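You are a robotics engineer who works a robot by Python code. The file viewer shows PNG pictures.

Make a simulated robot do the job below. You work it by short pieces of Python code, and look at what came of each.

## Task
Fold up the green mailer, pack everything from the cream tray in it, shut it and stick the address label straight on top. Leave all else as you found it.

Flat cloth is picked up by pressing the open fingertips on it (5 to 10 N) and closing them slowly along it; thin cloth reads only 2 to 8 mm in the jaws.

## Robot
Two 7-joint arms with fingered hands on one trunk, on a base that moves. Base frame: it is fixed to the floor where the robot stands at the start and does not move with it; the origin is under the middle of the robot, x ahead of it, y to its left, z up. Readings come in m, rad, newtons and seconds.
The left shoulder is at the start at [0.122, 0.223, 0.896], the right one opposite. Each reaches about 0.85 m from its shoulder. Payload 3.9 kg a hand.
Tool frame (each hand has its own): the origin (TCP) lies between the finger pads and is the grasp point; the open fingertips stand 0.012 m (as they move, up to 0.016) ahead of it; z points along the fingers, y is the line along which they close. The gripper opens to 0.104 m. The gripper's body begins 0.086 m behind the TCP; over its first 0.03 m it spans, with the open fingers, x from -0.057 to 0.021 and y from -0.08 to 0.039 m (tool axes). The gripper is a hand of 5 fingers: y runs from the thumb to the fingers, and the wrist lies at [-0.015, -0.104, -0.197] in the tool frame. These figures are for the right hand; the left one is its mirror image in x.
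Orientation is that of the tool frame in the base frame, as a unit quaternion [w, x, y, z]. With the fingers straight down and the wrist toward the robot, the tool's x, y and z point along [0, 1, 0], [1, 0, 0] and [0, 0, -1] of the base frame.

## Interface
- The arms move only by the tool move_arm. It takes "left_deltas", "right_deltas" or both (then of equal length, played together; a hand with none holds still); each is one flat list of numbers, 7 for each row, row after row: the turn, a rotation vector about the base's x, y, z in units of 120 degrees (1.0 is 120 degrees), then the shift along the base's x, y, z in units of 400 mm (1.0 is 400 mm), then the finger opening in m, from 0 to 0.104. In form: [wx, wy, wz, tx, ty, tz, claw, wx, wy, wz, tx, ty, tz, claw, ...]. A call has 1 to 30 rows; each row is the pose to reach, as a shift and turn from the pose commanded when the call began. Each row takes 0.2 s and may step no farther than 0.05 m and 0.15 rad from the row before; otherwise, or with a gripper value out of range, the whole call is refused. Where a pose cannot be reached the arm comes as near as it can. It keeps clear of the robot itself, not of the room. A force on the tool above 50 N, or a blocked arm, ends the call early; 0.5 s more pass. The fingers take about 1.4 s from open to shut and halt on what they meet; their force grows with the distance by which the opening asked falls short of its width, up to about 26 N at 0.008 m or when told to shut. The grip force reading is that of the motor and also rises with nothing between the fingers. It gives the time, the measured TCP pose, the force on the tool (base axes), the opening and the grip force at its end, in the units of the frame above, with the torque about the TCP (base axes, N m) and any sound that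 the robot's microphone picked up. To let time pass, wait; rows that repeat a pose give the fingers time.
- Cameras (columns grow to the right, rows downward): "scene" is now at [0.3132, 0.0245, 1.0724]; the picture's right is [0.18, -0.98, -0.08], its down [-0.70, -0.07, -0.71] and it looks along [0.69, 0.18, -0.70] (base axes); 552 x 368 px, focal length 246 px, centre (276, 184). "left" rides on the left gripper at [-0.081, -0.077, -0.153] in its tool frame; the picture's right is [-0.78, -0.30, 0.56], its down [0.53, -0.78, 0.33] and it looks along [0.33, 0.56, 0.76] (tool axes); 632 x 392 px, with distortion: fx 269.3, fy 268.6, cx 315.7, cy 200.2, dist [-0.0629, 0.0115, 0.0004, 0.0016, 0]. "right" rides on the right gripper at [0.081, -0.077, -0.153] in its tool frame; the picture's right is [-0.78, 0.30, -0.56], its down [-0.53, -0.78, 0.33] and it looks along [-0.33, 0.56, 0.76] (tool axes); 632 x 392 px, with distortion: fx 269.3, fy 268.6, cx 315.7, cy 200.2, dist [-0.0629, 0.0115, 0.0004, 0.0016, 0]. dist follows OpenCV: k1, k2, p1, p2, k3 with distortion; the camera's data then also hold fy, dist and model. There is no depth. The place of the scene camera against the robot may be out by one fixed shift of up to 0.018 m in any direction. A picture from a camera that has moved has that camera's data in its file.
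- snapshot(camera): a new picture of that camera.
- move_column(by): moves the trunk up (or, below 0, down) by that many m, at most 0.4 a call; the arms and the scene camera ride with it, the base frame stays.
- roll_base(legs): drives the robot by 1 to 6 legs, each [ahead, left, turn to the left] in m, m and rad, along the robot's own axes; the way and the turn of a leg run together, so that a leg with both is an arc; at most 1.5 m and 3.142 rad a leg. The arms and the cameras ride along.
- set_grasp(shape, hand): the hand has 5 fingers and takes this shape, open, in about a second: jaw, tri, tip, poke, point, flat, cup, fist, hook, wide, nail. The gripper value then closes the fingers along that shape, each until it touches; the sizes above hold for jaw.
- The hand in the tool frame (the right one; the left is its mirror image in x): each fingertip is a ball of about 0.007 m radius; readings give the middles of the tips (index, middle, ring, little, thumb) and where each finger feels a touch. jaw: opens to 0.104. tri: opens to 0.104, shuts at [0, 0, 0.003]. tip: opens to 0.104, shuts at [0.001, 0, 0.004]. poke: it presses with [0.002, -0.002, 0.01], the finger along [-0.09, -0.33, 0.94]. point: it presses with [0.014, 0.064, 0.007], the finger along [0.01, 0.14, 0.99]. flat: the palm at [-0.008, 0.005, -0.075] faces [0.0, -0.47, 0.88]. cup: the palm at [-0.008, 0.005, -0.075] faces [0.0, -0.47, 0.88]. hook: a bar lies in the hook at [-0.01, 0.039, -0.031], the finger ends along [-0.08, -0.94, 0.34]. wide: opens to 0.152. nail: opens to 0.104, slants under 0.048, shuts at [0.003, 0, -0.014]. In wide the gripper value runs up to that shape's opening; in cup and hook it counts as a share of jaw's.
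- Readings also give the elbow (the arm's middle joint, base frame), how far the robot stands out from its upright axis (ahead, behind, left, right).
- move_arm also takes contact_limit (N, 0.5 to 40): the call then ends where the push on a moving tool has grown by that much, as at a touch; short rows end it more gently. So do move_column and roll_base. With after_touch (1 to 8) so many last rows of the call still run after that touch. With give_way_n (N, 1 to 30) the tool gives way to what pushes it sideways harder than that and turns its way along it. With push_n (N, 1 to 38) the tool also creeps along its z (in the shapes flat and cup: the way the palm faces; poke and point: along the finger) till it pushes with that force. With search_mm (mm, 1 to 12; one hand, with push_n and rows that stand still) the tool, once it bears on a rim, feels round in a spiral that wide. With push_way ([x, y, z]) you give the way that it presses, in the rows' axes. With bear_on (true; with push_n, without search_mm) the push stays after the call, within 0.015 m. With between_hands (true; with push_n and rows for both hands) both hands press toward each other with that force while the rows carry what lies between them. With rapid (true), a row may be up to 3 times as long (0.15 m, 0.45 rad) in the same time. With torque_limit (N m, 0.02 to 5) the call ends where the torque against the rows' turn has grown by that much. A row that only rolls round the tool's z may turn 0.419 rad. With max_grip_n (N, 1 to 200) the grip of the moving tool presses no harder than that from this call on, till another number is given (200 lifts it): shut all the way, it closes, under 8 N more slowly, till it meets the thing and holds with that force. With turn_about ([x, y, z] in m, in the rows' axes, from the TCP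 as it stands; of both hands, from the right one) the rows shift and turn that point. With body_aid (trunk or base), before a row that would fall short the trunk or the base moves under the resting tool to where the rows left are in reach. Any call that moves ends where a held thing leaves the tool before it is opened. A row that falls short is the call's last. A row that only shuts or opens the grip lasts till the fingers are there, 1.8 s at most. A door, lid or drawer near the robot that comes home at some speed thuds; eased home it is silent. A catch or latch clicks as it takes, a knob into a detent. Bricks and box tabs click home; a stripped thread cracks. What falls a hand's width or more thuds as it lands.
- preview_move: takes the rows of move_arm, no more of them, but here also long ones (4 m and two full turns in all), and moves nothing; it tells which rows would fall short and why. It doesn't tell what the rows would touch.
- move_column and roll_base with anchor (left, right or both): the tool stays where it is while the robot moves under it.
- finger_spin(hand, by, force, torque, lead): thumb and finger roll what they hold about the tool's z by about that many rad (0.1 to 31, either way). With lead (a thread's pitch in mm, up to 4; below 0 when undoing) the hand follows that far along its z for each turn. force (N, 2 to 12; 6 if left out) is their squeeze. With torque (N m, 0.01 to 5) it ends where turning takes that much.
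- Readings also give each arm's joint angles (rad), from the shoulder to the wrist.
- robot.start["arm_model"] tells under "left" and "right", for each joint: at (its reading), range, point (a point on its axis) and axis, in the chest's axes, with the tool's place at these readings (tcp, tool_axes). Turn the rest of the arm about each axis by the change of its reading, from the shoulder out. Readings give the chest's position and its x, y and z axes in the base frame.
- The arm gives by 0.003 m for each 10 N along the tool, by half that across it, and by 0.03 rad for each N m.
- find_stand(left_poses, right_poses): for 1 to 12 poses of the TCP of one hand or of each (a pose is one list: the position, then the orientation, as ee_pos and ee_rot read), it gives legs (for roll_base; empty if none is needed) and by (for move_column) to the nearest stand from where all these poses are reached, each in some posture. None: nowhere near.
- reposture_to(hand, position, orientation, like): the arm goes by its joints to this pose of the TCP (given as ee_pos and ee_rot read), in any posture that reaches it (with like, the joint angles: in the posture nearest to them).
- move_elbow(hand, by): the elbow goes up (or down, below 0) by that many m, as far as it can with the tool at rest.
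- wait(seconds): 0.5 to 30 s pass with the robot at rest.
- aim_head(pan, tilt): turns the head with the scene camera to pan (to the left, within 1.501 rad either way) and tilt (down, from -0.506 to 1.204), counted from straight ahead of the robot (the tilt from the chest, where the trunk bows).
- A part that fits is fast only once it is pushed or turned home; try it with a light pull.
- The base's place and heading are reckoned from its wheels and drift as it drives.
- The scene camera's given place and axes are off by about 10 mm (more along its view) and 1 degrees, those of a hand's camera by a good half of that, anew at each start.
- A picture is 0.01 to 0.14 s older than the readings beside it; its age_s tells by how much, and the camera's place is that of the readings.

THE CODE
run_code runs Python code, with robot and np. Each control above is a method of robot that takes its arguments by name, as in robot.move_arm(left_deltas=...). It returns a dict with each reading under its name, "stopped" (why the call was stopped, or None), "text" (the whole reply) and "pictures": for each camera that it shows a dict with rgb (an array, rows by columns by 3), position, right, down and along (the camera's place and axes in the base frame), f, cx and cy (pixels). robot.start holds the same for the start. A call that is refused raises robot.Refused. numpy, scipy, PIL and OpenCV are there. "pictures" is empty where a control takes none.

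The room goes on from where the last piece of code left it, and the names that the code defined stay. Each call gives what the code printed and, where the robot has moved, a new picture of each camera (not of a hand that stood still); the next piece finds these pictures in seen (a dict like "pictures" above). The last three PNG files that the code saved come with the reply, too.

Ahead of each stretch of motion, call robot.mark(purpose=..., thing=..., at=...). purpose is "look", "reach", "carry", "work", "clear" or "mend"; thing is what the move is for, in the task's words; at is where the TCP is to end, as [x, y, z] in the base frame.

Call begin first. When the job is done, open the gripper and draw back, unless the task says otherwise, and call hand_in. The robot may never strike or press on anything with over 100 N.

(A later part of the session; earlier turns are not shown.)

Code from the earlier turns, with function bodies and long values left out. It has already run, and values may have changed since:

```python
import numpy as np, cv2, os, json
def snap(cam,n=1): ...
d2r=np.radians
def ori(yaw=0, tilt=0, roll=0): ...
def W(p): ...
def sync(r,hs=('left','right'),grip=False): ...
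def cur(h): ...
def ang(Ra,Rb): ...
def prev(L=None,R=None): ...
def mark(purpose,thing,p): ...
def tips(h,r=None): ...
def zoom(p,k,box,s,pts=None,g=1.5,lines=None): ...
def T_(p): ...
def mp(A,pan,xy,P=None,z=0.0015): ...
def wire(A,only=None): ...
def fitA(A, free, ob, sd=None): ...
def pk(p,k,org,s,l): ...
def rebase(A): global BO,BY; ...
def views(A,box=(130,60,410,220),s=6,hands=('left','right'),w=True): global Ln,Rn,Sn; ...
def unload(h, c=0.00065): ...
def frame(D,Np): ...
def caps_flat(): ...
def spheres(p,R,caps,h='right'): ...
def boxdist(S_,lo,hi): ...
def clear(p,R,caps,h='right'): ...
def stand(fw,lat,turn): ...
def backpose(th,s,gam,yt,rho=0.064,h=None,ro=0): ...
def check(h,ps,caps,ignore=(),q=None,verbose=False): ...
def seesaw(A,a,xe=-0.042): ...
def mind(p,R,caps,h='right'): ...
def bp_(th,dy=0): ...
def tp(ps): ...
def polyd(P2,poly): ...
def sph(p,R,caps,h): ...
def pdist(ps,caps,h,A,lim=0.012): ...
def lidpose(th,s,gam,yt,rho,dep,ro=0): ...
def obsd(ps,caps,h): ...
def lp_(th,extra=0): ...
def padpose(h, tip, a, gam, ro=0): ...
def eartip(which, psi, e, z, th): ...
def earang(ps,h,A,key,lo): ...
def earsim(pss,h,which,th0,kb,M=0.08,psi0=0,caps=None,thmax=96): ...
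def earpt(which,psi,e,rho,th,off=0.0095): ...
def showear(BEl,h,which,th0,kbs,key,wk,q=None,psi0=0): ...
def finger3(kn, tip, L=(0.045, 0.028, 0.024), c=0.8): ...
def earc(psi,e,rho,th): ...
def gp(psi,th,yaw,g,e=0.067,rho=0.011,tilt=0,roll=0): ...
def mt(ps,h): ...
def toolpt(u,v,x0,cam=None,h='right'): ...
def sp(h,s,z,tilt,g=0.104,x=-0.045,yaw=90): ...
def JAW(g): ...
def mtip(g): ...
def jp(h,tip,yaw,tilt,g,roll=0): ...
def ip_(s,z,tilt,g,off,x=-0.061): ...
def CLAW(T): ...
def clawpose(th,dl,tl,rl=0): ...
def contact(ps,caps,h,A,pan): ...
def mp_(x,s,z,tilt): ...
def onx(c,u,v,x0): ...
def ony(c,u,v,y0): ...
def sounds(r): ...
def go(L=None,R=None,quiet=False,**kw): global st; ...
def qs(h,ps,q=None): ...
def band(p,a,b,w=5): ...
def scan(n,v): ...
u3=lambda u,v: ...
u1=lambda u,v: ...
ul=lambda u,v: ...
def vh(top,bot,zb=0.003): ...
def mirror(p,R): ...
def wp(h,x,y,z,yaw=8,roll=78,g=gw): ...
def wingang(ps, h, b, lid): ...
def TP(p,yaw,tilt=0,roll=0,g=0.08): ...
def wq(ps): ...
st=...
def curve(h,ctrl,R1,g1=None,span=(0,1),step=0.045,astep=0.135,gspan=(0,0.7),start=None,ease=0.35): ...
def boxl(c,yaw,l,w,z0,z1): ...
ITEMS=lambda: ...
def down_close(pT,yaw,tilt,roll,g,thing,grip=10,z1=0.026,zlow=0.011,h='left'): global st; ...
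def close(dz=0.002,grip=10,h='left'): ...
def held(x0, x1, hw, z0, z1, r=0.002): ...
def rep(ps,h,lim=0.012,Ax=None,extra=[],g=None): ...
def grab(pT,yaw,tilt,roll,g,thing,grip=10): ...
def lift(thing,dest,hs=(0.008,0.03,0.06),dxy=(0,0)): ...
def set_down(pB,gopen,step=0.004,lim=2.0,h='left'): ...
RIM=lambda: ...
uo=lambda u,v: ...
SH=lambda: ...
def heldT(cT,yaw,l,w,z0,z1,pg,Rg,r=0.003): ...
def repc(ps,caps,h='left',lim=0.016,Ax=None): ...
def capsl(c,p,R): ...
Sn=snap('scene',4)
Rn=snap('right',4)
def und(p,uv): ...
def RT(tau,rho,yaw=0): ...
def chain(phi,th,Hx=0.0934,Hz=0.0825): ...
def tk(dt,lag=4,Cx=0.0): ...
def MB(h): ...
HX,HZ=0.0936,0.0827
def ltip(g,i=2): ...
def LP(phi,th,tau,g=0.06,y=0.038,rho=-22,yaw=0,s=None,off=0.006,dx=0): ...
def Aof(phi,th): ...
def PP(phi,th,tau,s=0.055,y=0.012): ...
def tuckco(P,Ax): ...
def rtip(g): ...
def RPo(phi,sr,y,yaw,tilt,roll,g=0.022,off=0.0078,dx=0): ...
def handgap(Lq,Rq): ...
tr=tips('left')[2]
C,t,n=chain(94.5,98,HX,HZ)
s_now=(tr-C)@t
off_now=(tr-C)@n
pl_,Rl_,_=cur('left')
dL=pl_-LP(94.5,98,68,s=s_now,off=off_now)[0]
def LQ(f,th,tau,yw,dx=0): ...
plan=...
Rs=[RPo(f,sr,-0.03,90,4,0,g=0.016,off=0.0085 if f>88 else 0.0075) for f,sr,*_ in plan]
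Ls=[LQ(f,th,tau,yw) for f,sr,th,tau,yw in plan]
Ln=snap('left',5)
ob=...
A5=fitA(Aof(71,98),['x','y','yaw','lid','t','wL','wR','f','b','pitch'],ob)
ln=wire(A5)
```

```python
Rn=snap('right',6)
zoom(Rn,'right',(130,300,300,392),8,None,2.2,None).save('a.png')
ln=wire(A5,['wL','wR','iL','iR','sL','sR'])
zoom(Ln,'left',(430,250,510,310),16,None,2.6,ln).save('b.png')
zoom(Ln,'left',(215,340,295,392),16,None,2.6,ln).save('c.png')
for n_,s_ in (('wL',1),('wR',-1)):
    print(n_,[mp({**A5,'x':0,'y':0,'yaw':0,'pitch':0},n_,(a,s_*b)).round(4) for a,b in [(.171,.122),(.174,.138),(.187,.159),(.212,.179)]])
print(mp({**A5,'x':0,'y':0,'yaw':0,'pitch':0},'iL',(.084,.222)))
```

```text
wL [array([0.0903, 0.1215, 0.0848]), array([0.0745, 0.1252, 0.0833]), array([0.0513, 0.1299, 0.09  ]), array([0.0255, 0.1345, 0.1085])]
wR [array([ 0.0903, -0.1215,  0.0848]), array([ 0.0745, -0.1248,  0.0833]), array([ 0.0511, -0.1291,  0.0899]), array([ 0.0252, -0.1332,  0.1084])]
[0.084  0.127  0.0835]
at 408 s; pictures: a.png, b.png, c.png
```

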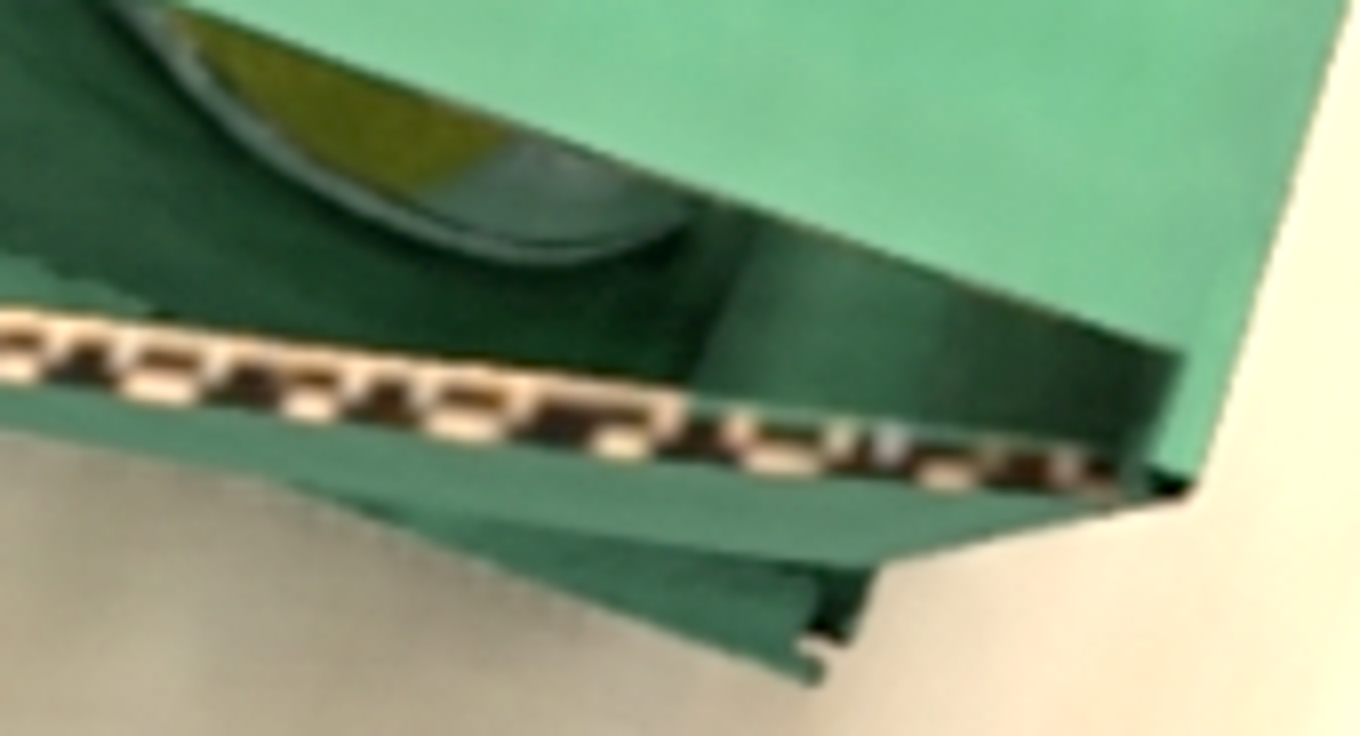

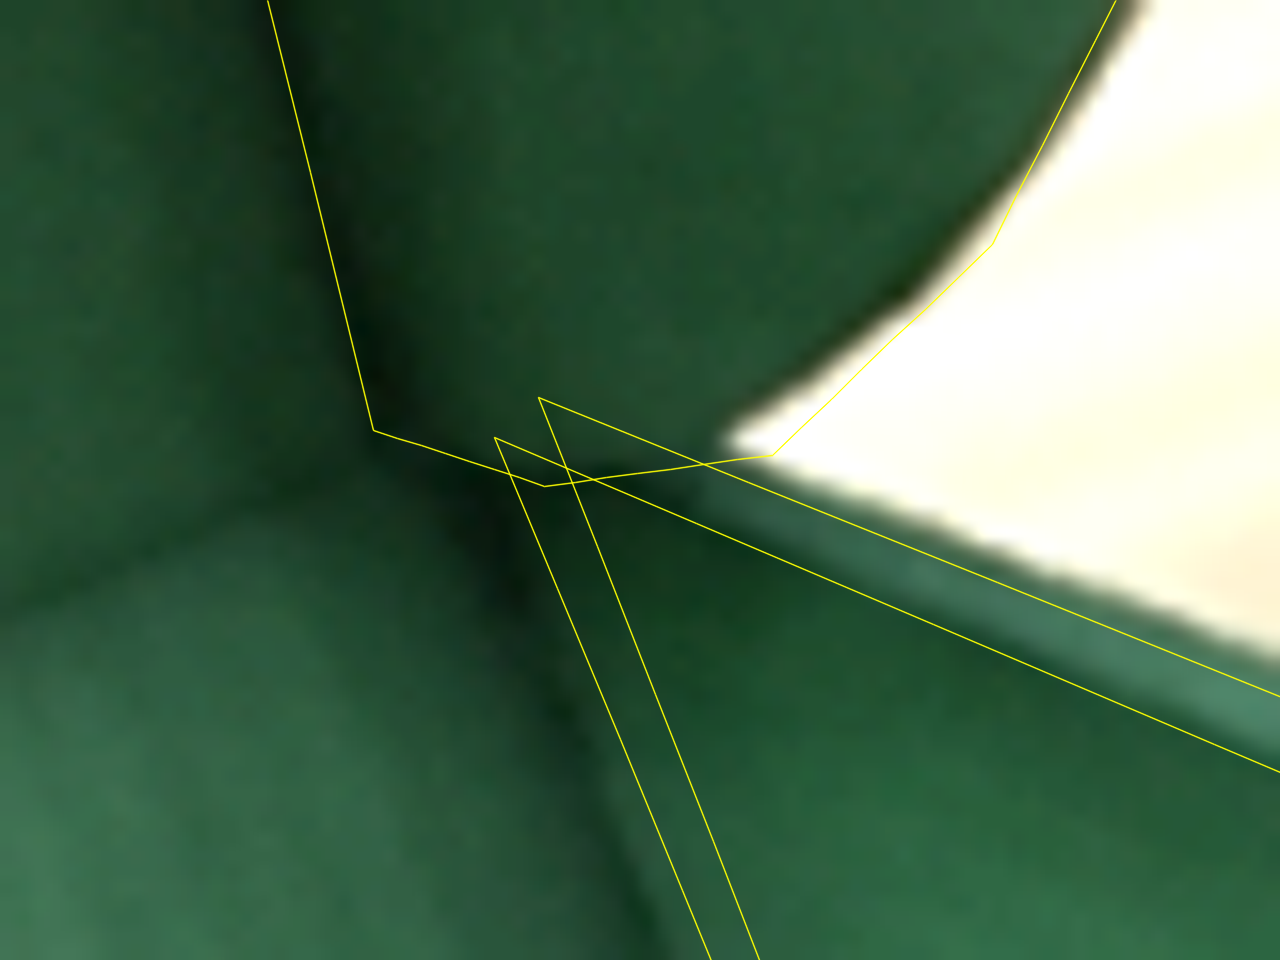

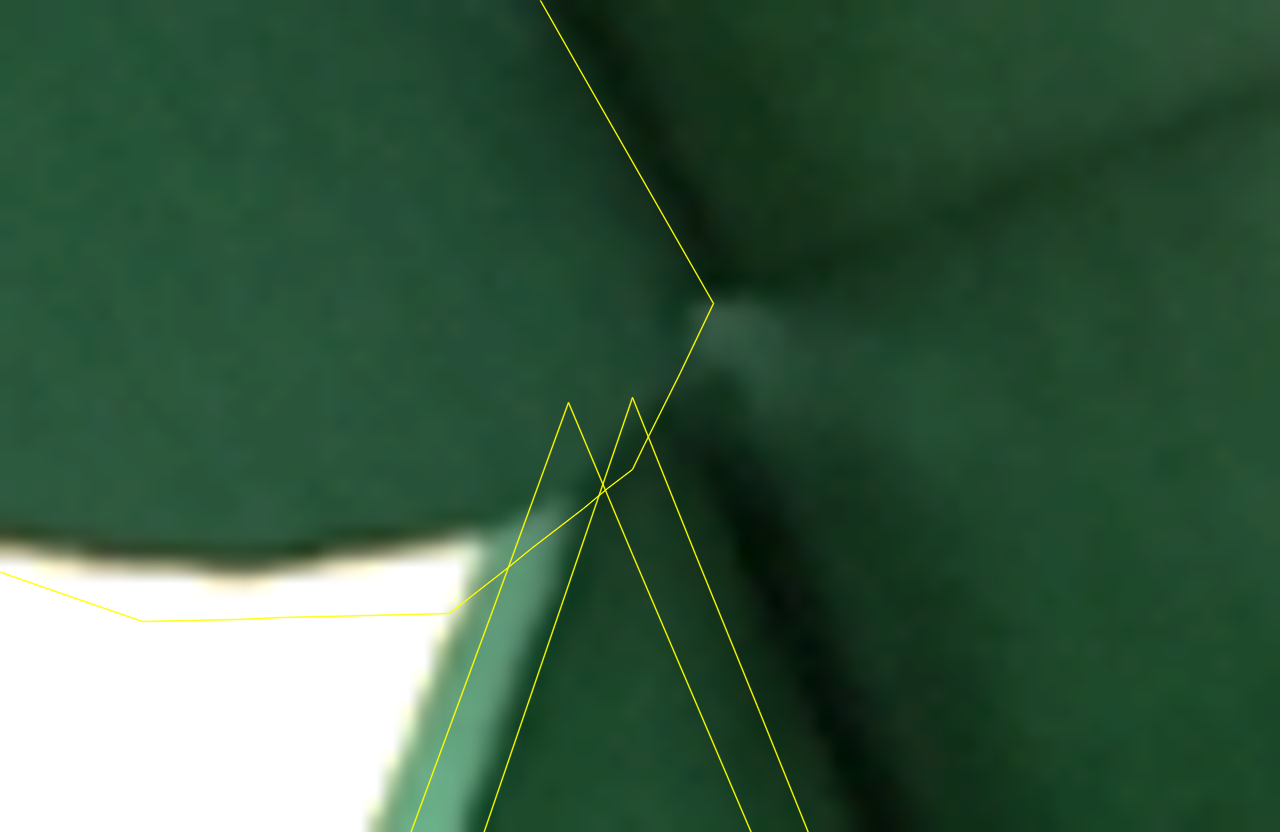

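```python
st=robot.wait(seconds=0.5);print(MB('left'),MB('right'),st.get('left_touch'),st.get('right_touch'))
print(tips('left').round(4),tips('right').round(4))
```

```text
(array([ 0.093, -0.193,  0.03 ]), array([-0.32, -0.63,  4.5 ])) (array([ 0.04 , -0.054, -0.02 ]), array([ 1.74, -0.09,  1.3 ])) [None, None, [0.0321, 0.0379, 0.0085], None, None] [[0.0095, 0.0147, 0.0099], None, None, None, None]
[[-0.0258  0.0069  0.2246]
 [-0.019   0.0218  0.2222]
 [-0.0154  0.0396  0.221 ]
 [-0.0185  0.0575  0.2261]
 [-0.0635  0.016   0.1601]] [[ 0.0554 -0.0337  0.1915]
 [ 0.0719 -0.0331  0.191 ]
 [ 0.0889 -0.0324  0.1956]
 [ 0.1025 -0.0304  0.2083]
 [ 0.0609 -0.064   0.191 ]]
at 409 s; pictures: scene
```

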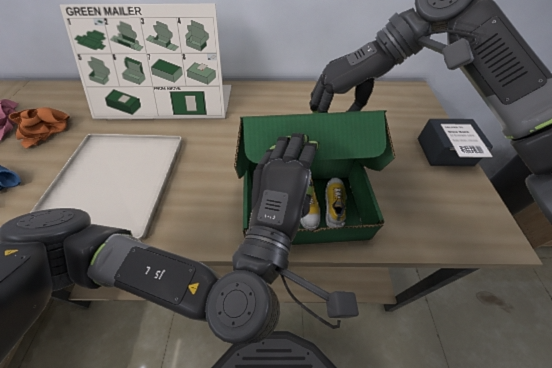

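```python
A=rebase({**A5,'pitch':0,'b':87.8});HX=0.0902;sync(st)
def calib(phi,th):
    global s_now,off_now,dL,offR,srR,dR
    tr=tips('left')[2];C,t,n=chain(phi,th,HX,HZ);s_now=(tr-C)@t;off_now=(tr-C)@n
    ti=tips('right')[0]-[HX,0,HZ];offR=ti@[np.sin(d2r(phi)),0,np.cos(d2r(phi))];srR=ti@[-np.cos(d2r(phi)),0,np.sin(d2r(phi))]
    print('left s,off',round(s_now,4),round(off_now,4),'right s,off',round(srR,4),round(offR,4))
calib(73,105)
def LQ(f,th,tau,yw,s): return LP(f,th,tau,yaw=yw,s=s,off=off_now,y=0.039)
print(LQ(73,105,58,-5,s_now)[0],cur('left')[0],RPo(73,srR,-0.033,90,4,0,g=0.016,off=offR)[0],cur('right')[0])
plan=[(70,0.110,104,57,-6,0.052),(66.5,0.107,103,56,-7,0.050),(63,0.104,102,55,-8,0.049),(60,0.102,102,54,-9,0.048)]
Rs=[RPo(f,sr,-0.03,90,4,0,g=0.016,off=offR) for f,sr,*_ in plan]
Ls=[LQ(f,th,tau,yw,s) for f,sr,th,tau,yw,s in plan]
mark('work','green mailer',Rs[-1][0])
go(L=Ls,R=Rs)
print(MB('left'),MB('right'))
views(Aof(60,102),box=(220,90,420,260),s=6)
```

```text
box in table frame [-0.0963 -0.0166  0.    ] 4.86
left s,off 0.0545 0.0065 right s,off 0.1121 0.0055
[-0.0398  0.0161  0.1942] [-0.0392  0.0151  0.1941] [ 0.0687 -0.0482  0.1945] [ 0.0685 -0.048   0.1948]
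t 410.1 stopped None
left B [-0.0696  0.0194  0.1772] F [-1.1  1.3  1.6] M [0.08, -0.1, 0.06] w 0.0606 gf 0.0 wide q [0.995, 0.387, -1.7, 2.353, -0.738, -1.541, 1.637] el [-0.14  0.41  0.16]
right B [ 0.0489 -0.0461  0.1785] F [ 2.8 -1.3  2.7] M [0.03, 0.01, -0.08] w 0.0165 gf 0.1 wide q [1.23, 0.599, -0.836, 1.484, 1.726, -1.545, -0.848] el [-0.18 -0.31  0.25]
  >> left_touch: [-, -, [0.0309, 0.0369, 0.008], -, -]
  >> right_touch: [[0.0101, 0.0153, 0.0111], -, -, -, -]
  >> left joints allow a turn about the tool's z of: [3.316, -1.222]
  >> right joints allow a turn about the tool's z of: [4.014, -2.094]
(array([ 0.028, -0.125,  0.06 ]), array([-1.13,  1.33,  1.6 ])) (array([ 0.031, -0.004, -0.08 ]), array([ 2.83, -1.28,  2.7 ]))
at 410 s; pictures: scene, right, left, a.png, b.png, c.png
```

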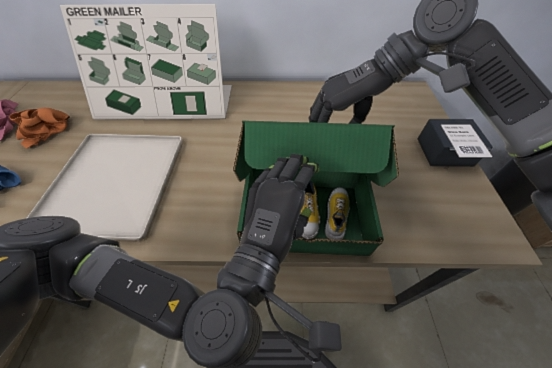

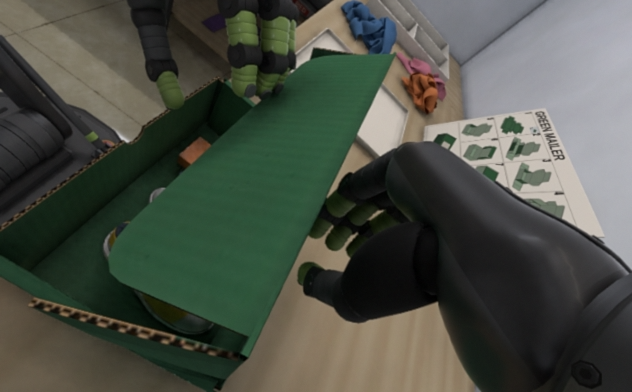

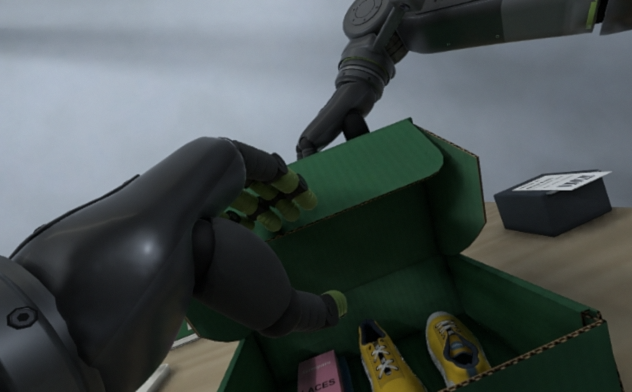

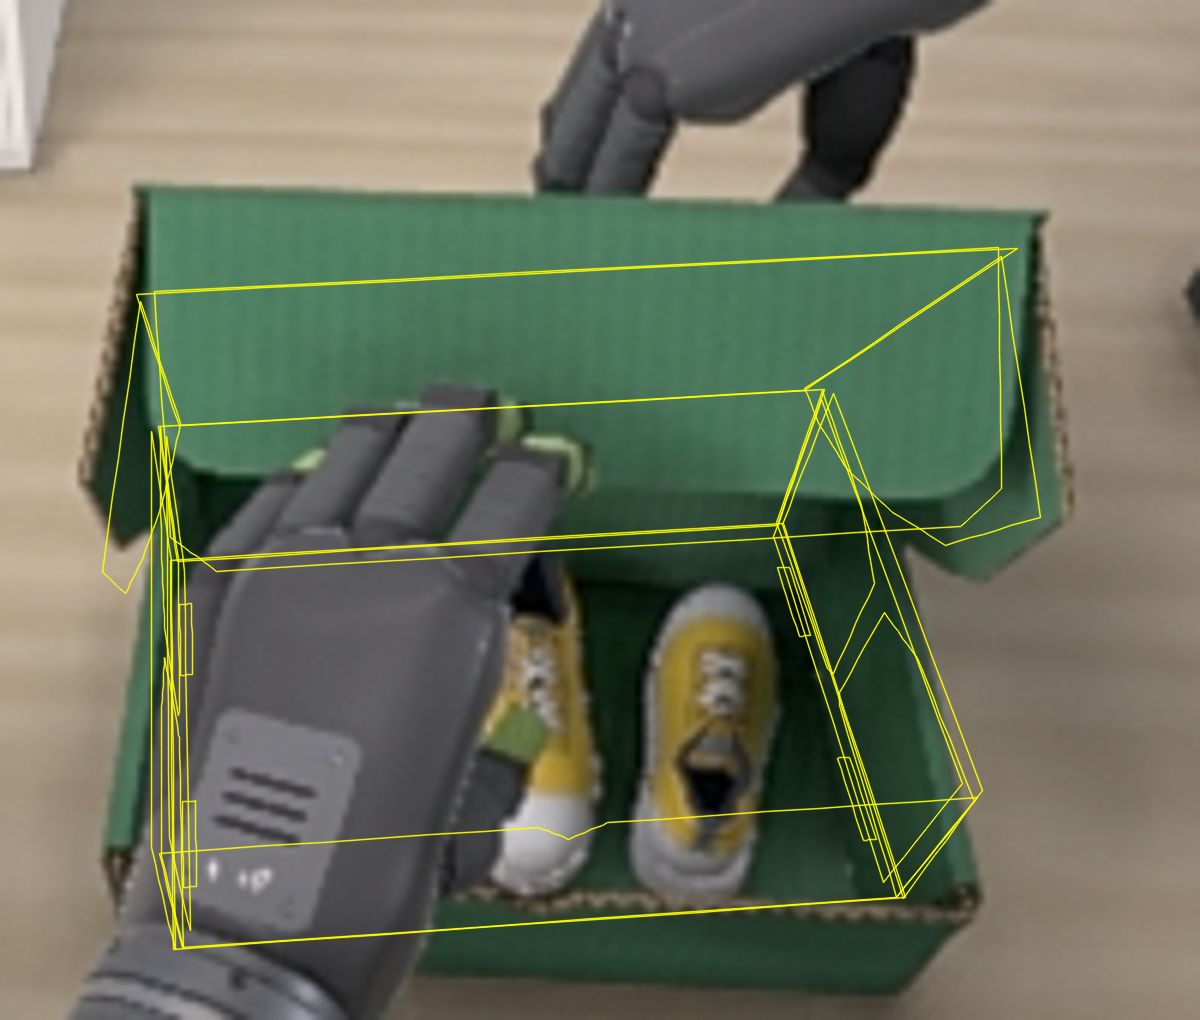

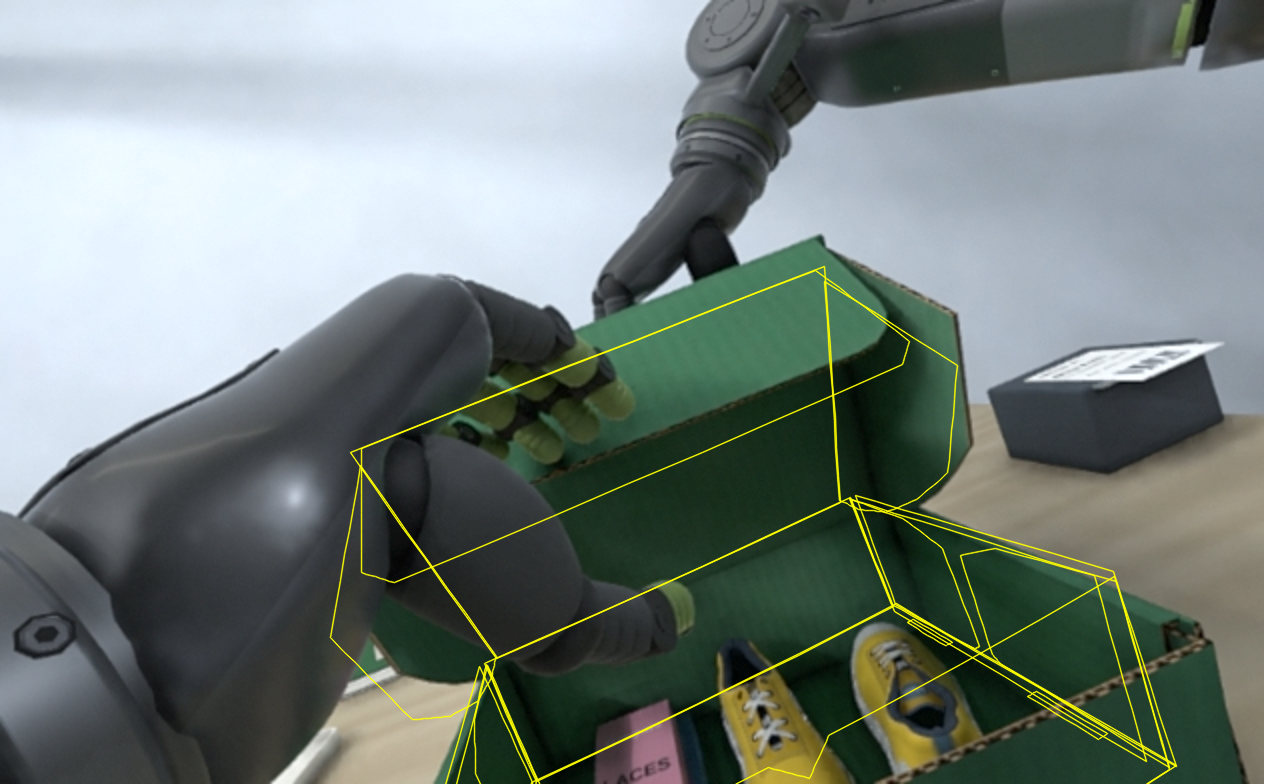

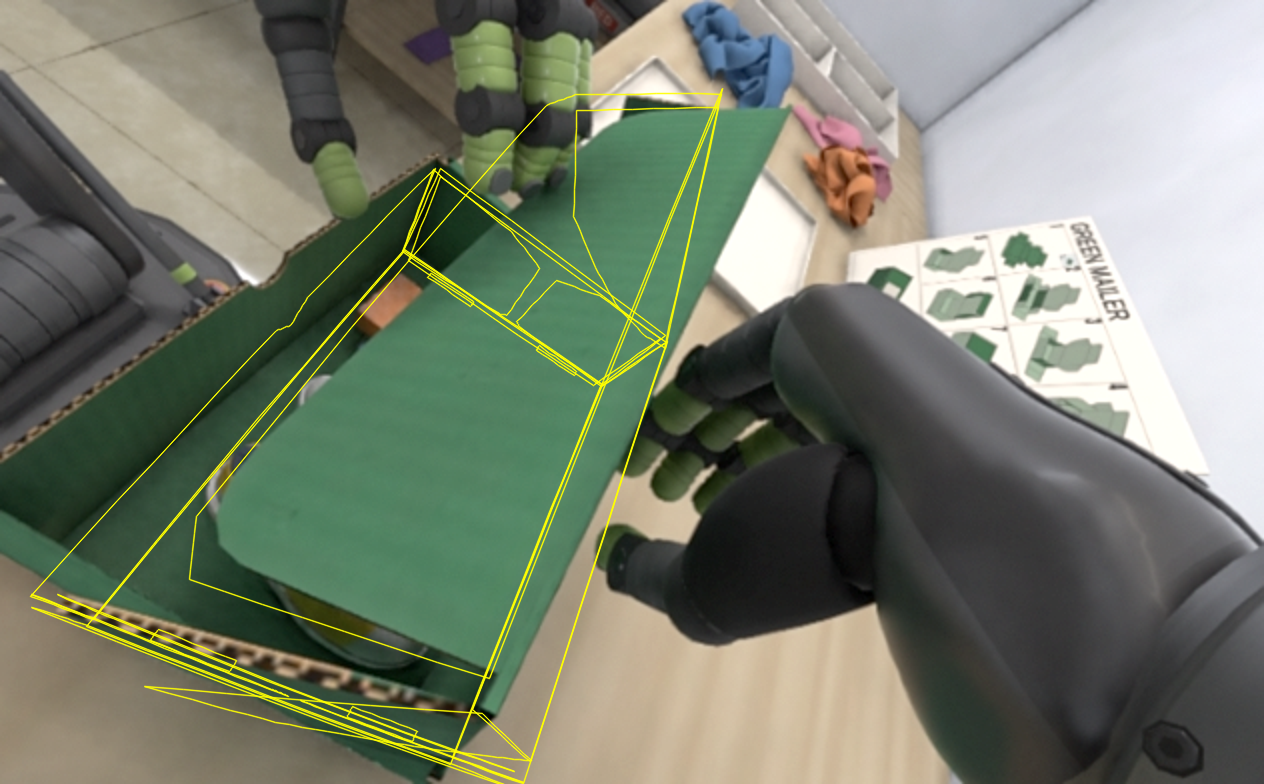

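```python
ob=pk(Sn,'scene',(220,90),6,[(134,186,'lid',(.338,.122)),(1049,213,'lid',(.338,-.122)),(1071,517,'wR',(.306,-.1955)),(981,581,'wR',(.243,-.1955)),(80,485,'wL',(.306,.1955)),(123,548,'wL',(.243,.1955)),(620,491,'t',(.415,.1),(.415,-.1)),(880,497,'t',(.415,.1),(.415,-.1)),(230,475,'t',(.415,.1),(.415,-.1)),(901,995,'base',(-.087,-.133)),(430,974,'base',(-.087,-.1),(-.087,.1)),(700,903,'f',(-.1695,.1),(-.1695,-.1)),(940,915,'f',(-.1695,.1),(-.1695,-.1)),(600,583,'base',(.087,-.1),(.087,.1)),(103,856,'sL',(-.087,.2155)),(979,900,'sR',(-.087,-.2155))])
ob+=pk(Ln,'left',(0,0),2,[(823,235,'lid',(.338,-.122)),(957,315,'wR',(.306,-.1955)),(971,444,'wR',(.243,-.1955)),(398,676,'wL',(.243,.1955)),(560,472,'t',(.415,.1),(.415,-.1)),(830,364,'t',(.415,.1),(.415,-.1)),(950,745,'f',(-.1695,.1),(-.1695,-.1)),(1190,648,'f',(-.1695,.1),(-.1695,-.1))])
ob+=pk(Rn,'right',(0,0),2,[(495,715,'lid',(.338,-.122)),(791,108,'lid',(.338,.122)),(60,605,'wR',(.306,-.1955)),(430,285,'t',(.415,.1),(.415,-.1)),(300,410,'t',(.415,.1),(.415,-.1)),(20,445,'f',(-.1695,.1),(-.1695,-.1)),(400,182,'f',(-.1695,.1),(-.1695,-.1))])
A6=fitA({**Aof(71,105),'x':-0.02,'yaw':-6},['x','y','yaw','lid','t','wL','wR','f','b'],ob);print('phi',180-A6['b']-A6['lid'])
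A7=fitA(A6,['x','y','yaw','lid','t','wL','wR','f','b','pitch','roll','z'],ob)
ln=wire(A6)
zoom(Sn,'scene',(220,90,420,280),6,None,1.4,ln).save('a.png');zoom(Ln,'left',(0,0,632,392),2,None,1.5,ln).save('b.png');zoom(Rn,'right',(0,0,632,392),2,None,1.3,ln).save('c.png')
print(tuckco(tips('left'),A6));print([T_(W(mp(A6,'base',c))) for c in [(-.087,.133),(-.087,-.133)]])
```

```text
{'x': -0.0203, 'y': 0.0029, 'yaw': -6.8763, 'lid': 20.6856, 't': 116.3512, 'wL': 78.8832, 'wR': 79.0583, 'f': 87.4405, 'b': 87.4252} res [ 1.   0.4 -1.   0.2 -0.1 -1.5 -0.3 -0.3  0.9 -1.9 -0.4 -0.   1.2  0.7  0.8 -0.8  0.1  0.1  1.2  1.4  0.   1.5  0.8 -0.6 -0.4 -2.4  1.5 -3.5 -1.9
 -1.  -0.1 -0.2 -0.7  0.3  0.6 -1.6  1.6 -2.9 -0.5 -0.8  0.2 -0.   1.1  0.5 -0.1 -0.2 -1.4]
phi 71.88919999999999
{'x': -0.0202, 'y': 0.003, 'yaw': -6.8681, 'lid': 19.5371, 't': 116.4273, 'wL': 79.099, 'wR': 79.0299, 'f': 87.2822, 'b': 88.3205, 'pitch': 0.1772, 'roll': 0.017, 'z': -0.0006} res [ 1.   0.4 -1.2  0.3 -0.1 -1.5 -0.3 -0.1  1.  -1.8 -0.4  0.3  1.1  0.6  0.7 -0.9  0.1  0.1  1.2  1.4  0.2  1.4  0.7 -0.7 -0.5 -2.4  2.1 -3.4 -1.9
 -0.6  0.1 -0.3 -0.3  0.2  0.5 -1.8  1.4 -2.5 -0.3 -0.9  0.7 -0.2  0.9  0.4 -0.1  0.  -1.2]
[[ 0.0736  0.0022 -0.0194]
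 [ 0.0713  0.0175 -0.0131]
 [ 0.0711  0.0336 -0.0095]
 [ 0.069   0.0531 -0.0162]
 [ 0.1472  0.0096 -0.0056]]
[array([-0.199 ,  0.1206,  0.0015]), array([-0.2084, -0.1452,  0.0015])]
at 410 s; pictures: a.png, b.png, c.png
```

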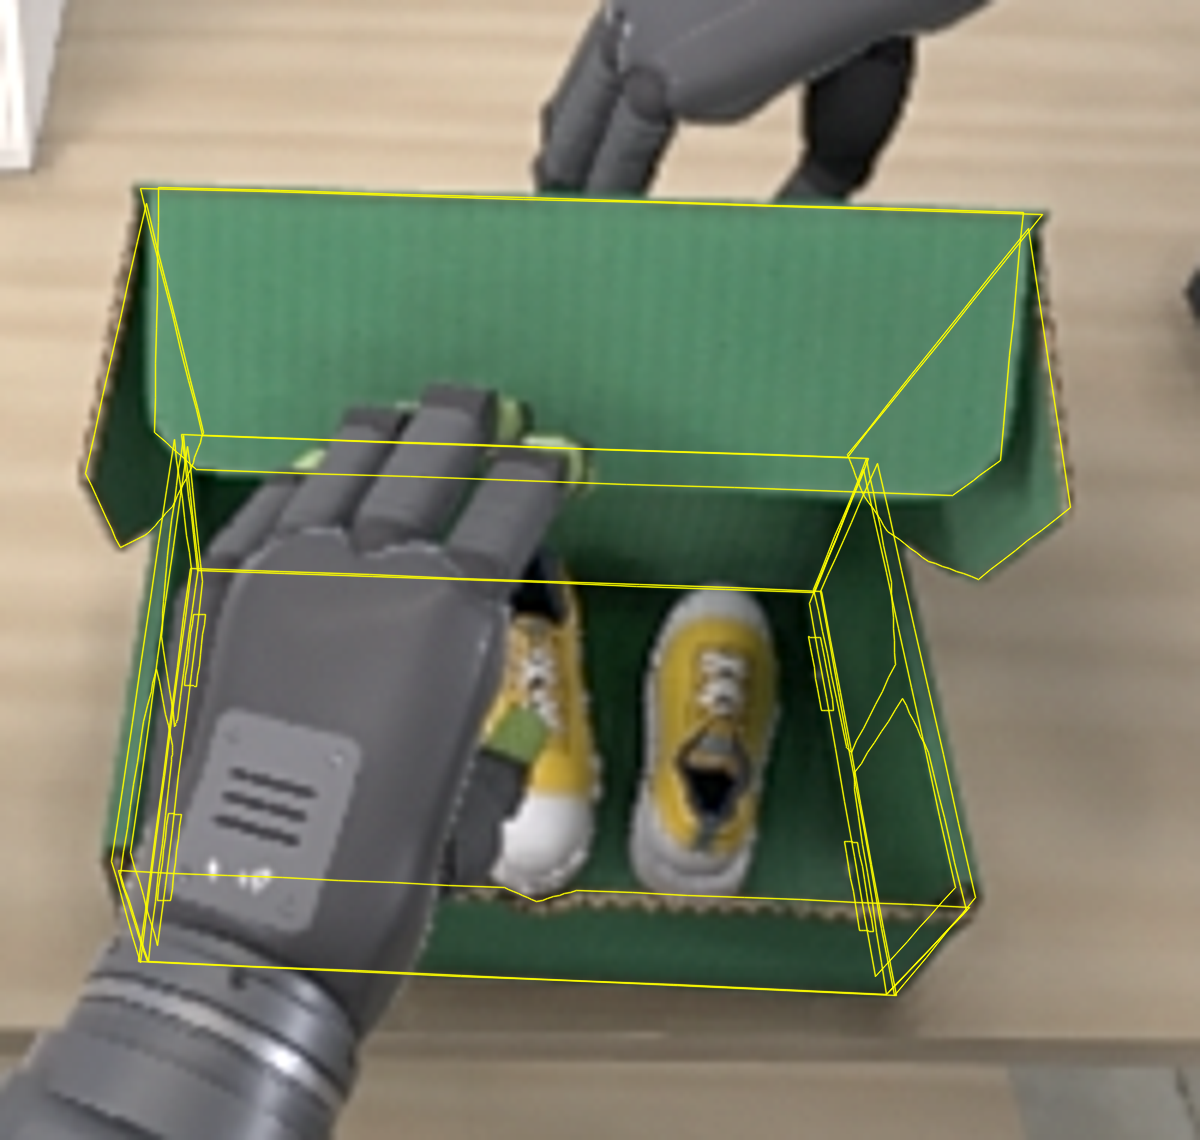

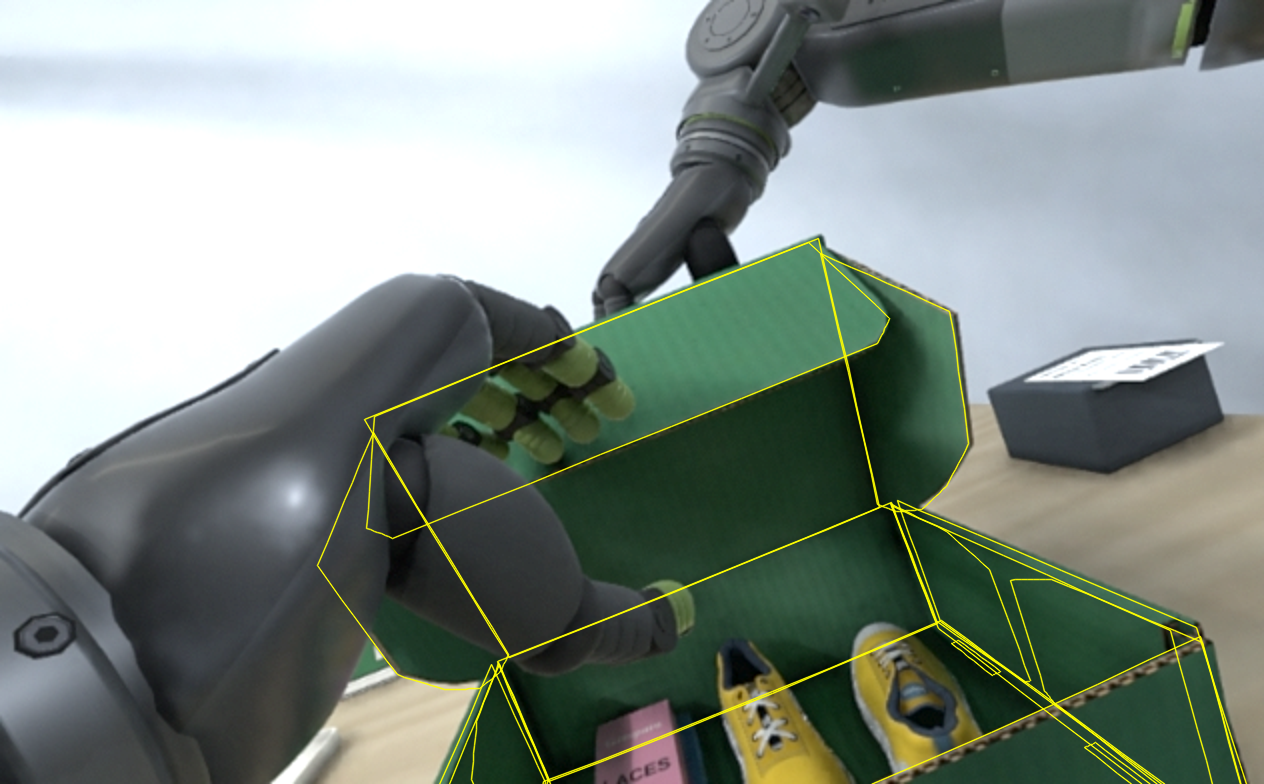

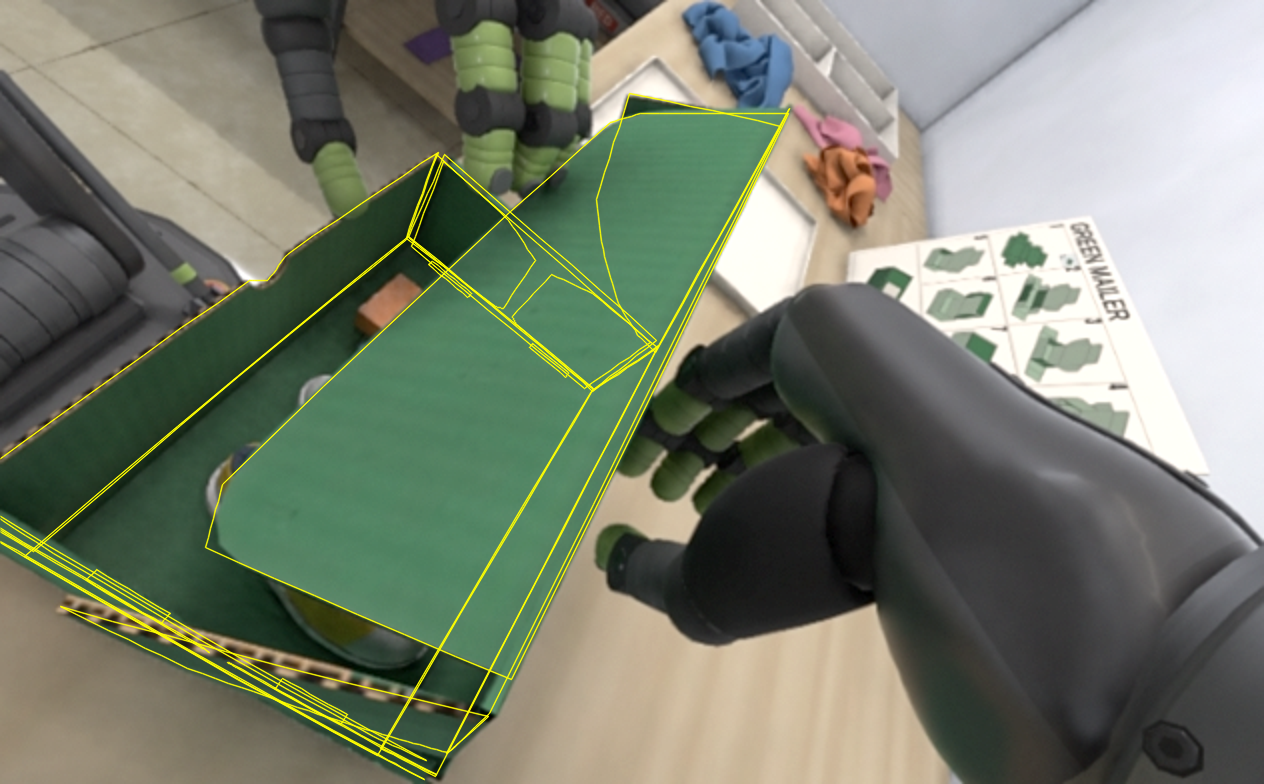

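```python
A=rebase(A6);HX=0.0907;sync(st)
calib(72,116)
pl_,Rl_,_=cur('left');print(pl_,[ (yw,round(ang(Rl_,RT(54,-22,yw)),3)) for yw in (-4,-3,-2,-1,0)],cur('right')[0],ang(cur('right')[1],ori(97,4,0)))
def HK(phi,tau,dep=-0.012,gap=0.0,g=0.06,y=0.012,yaw=-3):
    C,t,n=chain(phi,90,HX,HZ);R=RT(tau,-22,yaw);Rp=RT(tau,0,yaw)
    for v in np.arange(0.0,0.07,0.0005):
        p=C+[0,y,0]-Rp@np.array([0,v,dep])
        S_,r,k=sph(p,R,JAW(g)[:12],'left');d=np.hypot(S_[:,0]-C[0],S_[:,2]-C[2])-r-0.0008
        if v>0.015 and d.min()<=gap: return p,R,g
Ls=[LP(f,th,tau,yaw=-2.5,s=s,off=0.008,y=0.035) for s,th,f,tau in [(0.058,109,73,58),(0.044,101,74.5,63),(0.030,93,76,68),(0.014,86,77,73)]]
Ls+=[HK(77,77,dep=0.003,gap=0.003),HK(77,79,gap=0.003)]
for q_,f in zip(Ls,(73,74.5,76,77,77,77)):
    print(q_[0].round(4),{th:pdist(q_,JAW(0.06),'left',Aof(f,th),0.004) for th in (80,90,100,110)})
Hs=[HK(f,tau,yaw=yw) for f,tau,yw in ((77,79,-3),(70,79,-3),(62,77,-4),(55,74,-6),(48,70,-8))]
for q_,f in zip(Hs,(77,70,62,55,48)):
    print(q_[0].round(4),(q_[0]+q_[1]@[0.015,-0.104,-0.197]).round(3),{th:pdist(q_,JAW(0.06),'left',Aof(f,th),0.006) for th in (65,80,90,100)},obsd(q_,JAW(0.06),'left'))
prev(L=Ls+Hs)
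```

```text
box in table frame [-0.1168 -0.0154  0.    ] -2.02
left s,off 0.0713 0.0095 right s,off 0.0947 0.0058
[-0.0509  0.0104  0.1772] [(-4, np.float64(0.03)), (-3, np.float64(0.013)), (-2, np.float64(0.007)), (-1, np.float64(0.023)), (0, np.float64(0.04))] [ 0.0745 -0.0404  0.1785] 0.003789803766078662
[-0.0403  0.0108  0.1899] {80: {'t': (-8.1, 7.5, '-')}, 90: {'t': (-7.7, 5.3, '-')}, 100: {'t': (-7.4, 5.9, '-')}, 110: {'t': (0.8, 8.9, '-')}}
[-0.0249  0.0107  0.2039] {80: {'t': (-7.5, 11.4, '-')}, 90: {'t': (-7.6, 5.9, '-')}, 100: {'t': (-1.0, 8.9, '-')}, 110: {}}
[-0.0061  0.0106  0.2142] {80: {'t': (-7.2, 8.9, '-')}, 90: {'t': (-1.8, 8.9, '-')}, 100: {'t': (3.4, 8.9, '-')}, 110: {}}
[0.0156 0.0104 0.2198] {80: {'t': (-1.8, 5.9, '-')}, 90: {'t': (0.7, 8.9, '-')}, 100: {'t': (2.9, 8.9, '-')}, 110: {}}
[0.0438 0.0125 0.2222] {80: {'lid': (2.6, 2.9, '-'), 't': (-13.7, 17.1, '-')}, 90: {'lid': (2.6, 2.9, '-'), 't': (-7.1, 17.3, '-')}, 100: {'lid': (2.6, 2.9, '-'), 't': (2.4, 2.9, '-')}, 110: {'lid': (2.6, 2.9, '-'), 't': (2.4, 2.9, '-')}}
[0.0587 0.0117 0.2156] {80: {'lid': (2.3, 2.3, '-'), 't': (-13.8, 15.0, '+')}, 90: {'lid': (2.3, 2.3, '-'), 't': (-14.0, 16.2, '+')}, 100: {'lid': (2.3, 2.3, '-'), 't': (-11.5, 17.4, '-')}, 110: {'lid': (2.3, 2.3, '-'), 't': (0.4, 17.4, '-')}}
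[0.0582 0.0117 0.2127] [-0.131  0.109  0.144] {65: {'lid': (-0.6, 2.3, '-'), 't': (-9.6, 0.5, '-')}, 80: {'lid': (-0.6, 2.3, '-'), 't': (-10.9, 15.0, '+')}, 90: {'lid': (-0.6, 2.3, '-'), 't': (-14.1, 16.1, '+')}, 100: {'lid': (-0.6, 2.3, '-'), 't': (-13.9, 17.4, '-')}} {}
[0.0384 0.0117 0.2068] [-0.15   0.109  0.139] {65: {'lid': (-0.6, 2.3, '-'), 't': (-8.9, 6.3, '-')}, 80: {'lid': (-0.6, 2.3, '-'), 't': (-13.5, 16.1, '+')}, 90: {'lid': (-0.6, 2.3, '-'), 't': (-13.8, 17.3, '+')}, 100: {'lid': (-0.6, 2.3, '-'), 't': (-5.1, 17.4, '-')}} {}
[0.0156 0.0117 0.1971] [-0.174  0.113  0.136] {65: {'lid': (-0.6, 2.3, '-'), 't': (-13.5, 15.0, '+')}, 80: {'lid': (-0.6, 2.3, '-'), 't': (-13.7, 17.2, '-')}, 90: {'lid': (-0.6, 2.3, '-'), 't': (-6.1, 17.4, '-')}, 100: {'lid': (-0.6, 2.3, '-'), 't': (-0.5, 2.3, '-')}} {}
[-0.0038  0.0117  0.1861] [-0.192  0.12   0.135] {65: {'lid': (-0.7, 2.3, '-'), 't': (-14.3, 17.1, '-')}, 80: {'lid': (-0.7, 2.3, '-'), 't': (-7.5, 17.4, '-')}, 90: {'lid': (-0.7, 2.3, '-'), 't': (-0.6, 2.3, '-')}, 100: {'lid': (-0.7, 2.3, '-'), 't': (-1.9, 14.8, '+')}} {}
[-0.0224  0.012   0.1732] [-0.21   0.127  0.136] {65: {'lid': (-0.8, 2.3, '-'), 't': (-13.2, 17.4, '-')}, 80: {'lid': (-0.8, 2.3, '-'), 't': (-0.6, 2.3, '-')}, 90: {'lid': (-0.8, 2.3, '-'), 't': (-2.9, 14.9, '+')}, 100: {'lid': (-0.8, 2.3, '-'), 't': (-5.9, 13.4, '+')}} {}
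preview 11 every row is in reach
left fingertips at the last pose, as now bent (base frame): [[0.47, 0.18, 0.987], [0.473, 0.197, 0.985], [0.473, 0.213, 0.984], [0.464, 0.231, 0.989], [0.445, 0.181, 0.916]]
at 410 s; pictures: scene
```

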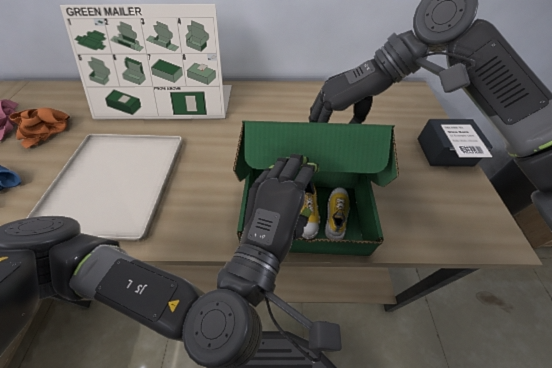

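```python
def LQ(f,th,tau,yw,s,off=0.0075,y=0.034): return LP(f,th,tau,yaw=yw,s=s,off=off,y=y)
def RQ(f,sr,y,yaw=92,do=0,tilt=4,roll=0): return RPo(f,sr,y,yaw,tilt,roll,g=0.016,off=0.0058+do)
Ls=[LQ(72.5,108,56,-2.5,0.060,0.0085),LQ(73,99,58,-3,0.048),LQ(73.5,92,59,-3,0.037),LQ(74,90,60,-3,0.027),LQ(74,98,60,-3,0.027),LQ(74,104,60,-3,0.027),LQ(74,104,60,-3,0.027)]
Rs=[RQ(72.5,0.095,-0.026,97),RQ(73,0.095,-0.026,97),RQ(73.5,0.095,-0.026,97),RQ(74,0.096,-0.026,96),RQ(74,0.11,-0.016,95,0.004),RQ(74,0.135,-0.002,93,0.005),RQ(74,0.152,0.006,92,0.003)]
print(cur('left')[0],cur('right')[0]);print(np.array([p[0] for p in Ls]).round(4),np.array([p[0] for p in Rs]).round(4))
print([handgap(l,r)[0] for l,r in zip(Ls,Rs)])
print(pdist(Ls[3],JAW(0.06),'left',Aof(74,90),0.02),pdist(Ls[-1],JAW(0.06),'left',Aof(74,104),0.02),pdist(Rs[-1],JAW(0.016),'right',Aof(74,104),0.02))
prev(L=Ls,R=Rs)
```

```text
[-0.0509  0.0104  0.1772] [ 0.0745 -0.0404  0.1785]
[[-0.0448  0.0098  0.1902]
 [-0.0353  0.01    0.2032]
 [-0.0245  0.01    0.2128]
 [-0.0131  0.01    0.2172]
 [-0.0128  0.01    0.2133]
 [-0.0122  0.01    0.2104]
 [-0.0122  0.01    0.2104]] [[ 0.0755 -0.0404  0.178 ]
 [ 0.0763 -0.0404  0.1782]
 [ 0.0771 -0.0404  0.1784]
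 [ 0.0774 -0.0405  0.1795]
 [ 0.0771 -0.0307  0.1941]
 [ 0.0707 -0.0169  0.2184]
 [ 0.0638 -0.009   0.2342]]
[0.073, 0.067, 0.06, 0.051, 0.044, 0.037, 0.031]
{'t': (-0.7, 8.9, '-')} {'t': (-0.7, 8.9, '-')} {'lid': (0.8, 2.9, '-'), 't': (5.0, 1.9, '+')}
preview 7 every row is in reach
left fingertips at the last pose, as now bent (base frame): [[0.486, 0.185, 1.021], [0.487, 0.201, 1.018], [0.485, 0.218, 1.016], [0.476, 0.234, 1.022], [0.449, 0.18, 0.956]]
right fingertips at the last pose, as now bent (base frame): [[0.533, 0.207, 1.012], [0.549, 0.213, 1.012], [0.565, 0.22, 1.016], [0.577, 0.226, 1.028], [0.55, 0.18, 1.011]]
at 410 s; pictures: scene
```

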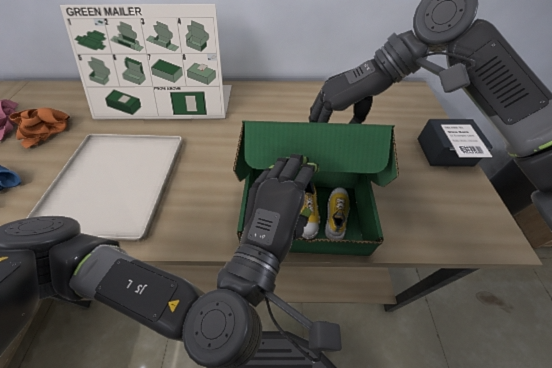

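```python
mark('mend','green mailer',Ls[-1][0])
go(L=Ls,R=Rs)
print(MB('left'),MB('right'))
print(tips('left').round(4),tips('right').round(4))
views(Aof(74,104),box=(220,90,420,280),s=6)
```

```text
t 412.0 stopped None
left B [-0.0113  0.0112  0.2121] F [-1.7 -0.4  7.7] M [0.25, -0.25, 0.03] w 0.0608 gf 0.1 wide q [1.096, 0.414, -1.655, 2.297, -0.723, -1.443, 1.665] el [-0.15  0.41  0.19]
right B [ 0.0622 -0.0097  0.2338] F [ 1.3  0.1 -0.8] M [0.02, -0.01, -0.07] w 0.0166 gf 0.2 wide q [1.323, 0.555, -0.824, 1.557, 1.709, -1.553, -0.623] el [-0.11 -0.31  0.27]
  >> left_touch: [-, [0.0156, 0.0366, 0.0121], [0.0312, 0.0419, 0.0079], -, -]
  >> right_touch: [[0.0118, 0.0158, 0.0052], -, -, -, -]
  >> left joints allow a turn about the tool's z of: [3.316, -1.396]
  >> right joints allow a turn about the tool's z of: [4.014, -2.094]
(array([ 0.153, -0.319,  0.03 ]), array([-1.75, -0.45,  7.7 ])) (array([ 0.016, -0.016, -0.07 ]), array([ 1.3 ,  0.08, -0.8 ]))
[[ 0.0081  0.0027  0.2432]
 [ 0.0147  0.0181  0.2415]
 [ 0.0189  0.0353  0.2418]
 [ 0.014   0.0534  0.2449]
 [-0.0278  0.0107  0.1775]] [[ 0.0559  0.0058  0.2299]
 [ 0.0724  0.0058  0.2299]
 [ 0.0893  0.0072  0.2345]
 [ 0.1029  0.0098  0.2471]
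 [ 0.0626 -0.0256  0.2301]]
at 412 s; pictures: scene, right, left, a.png, b.png, c.png
```

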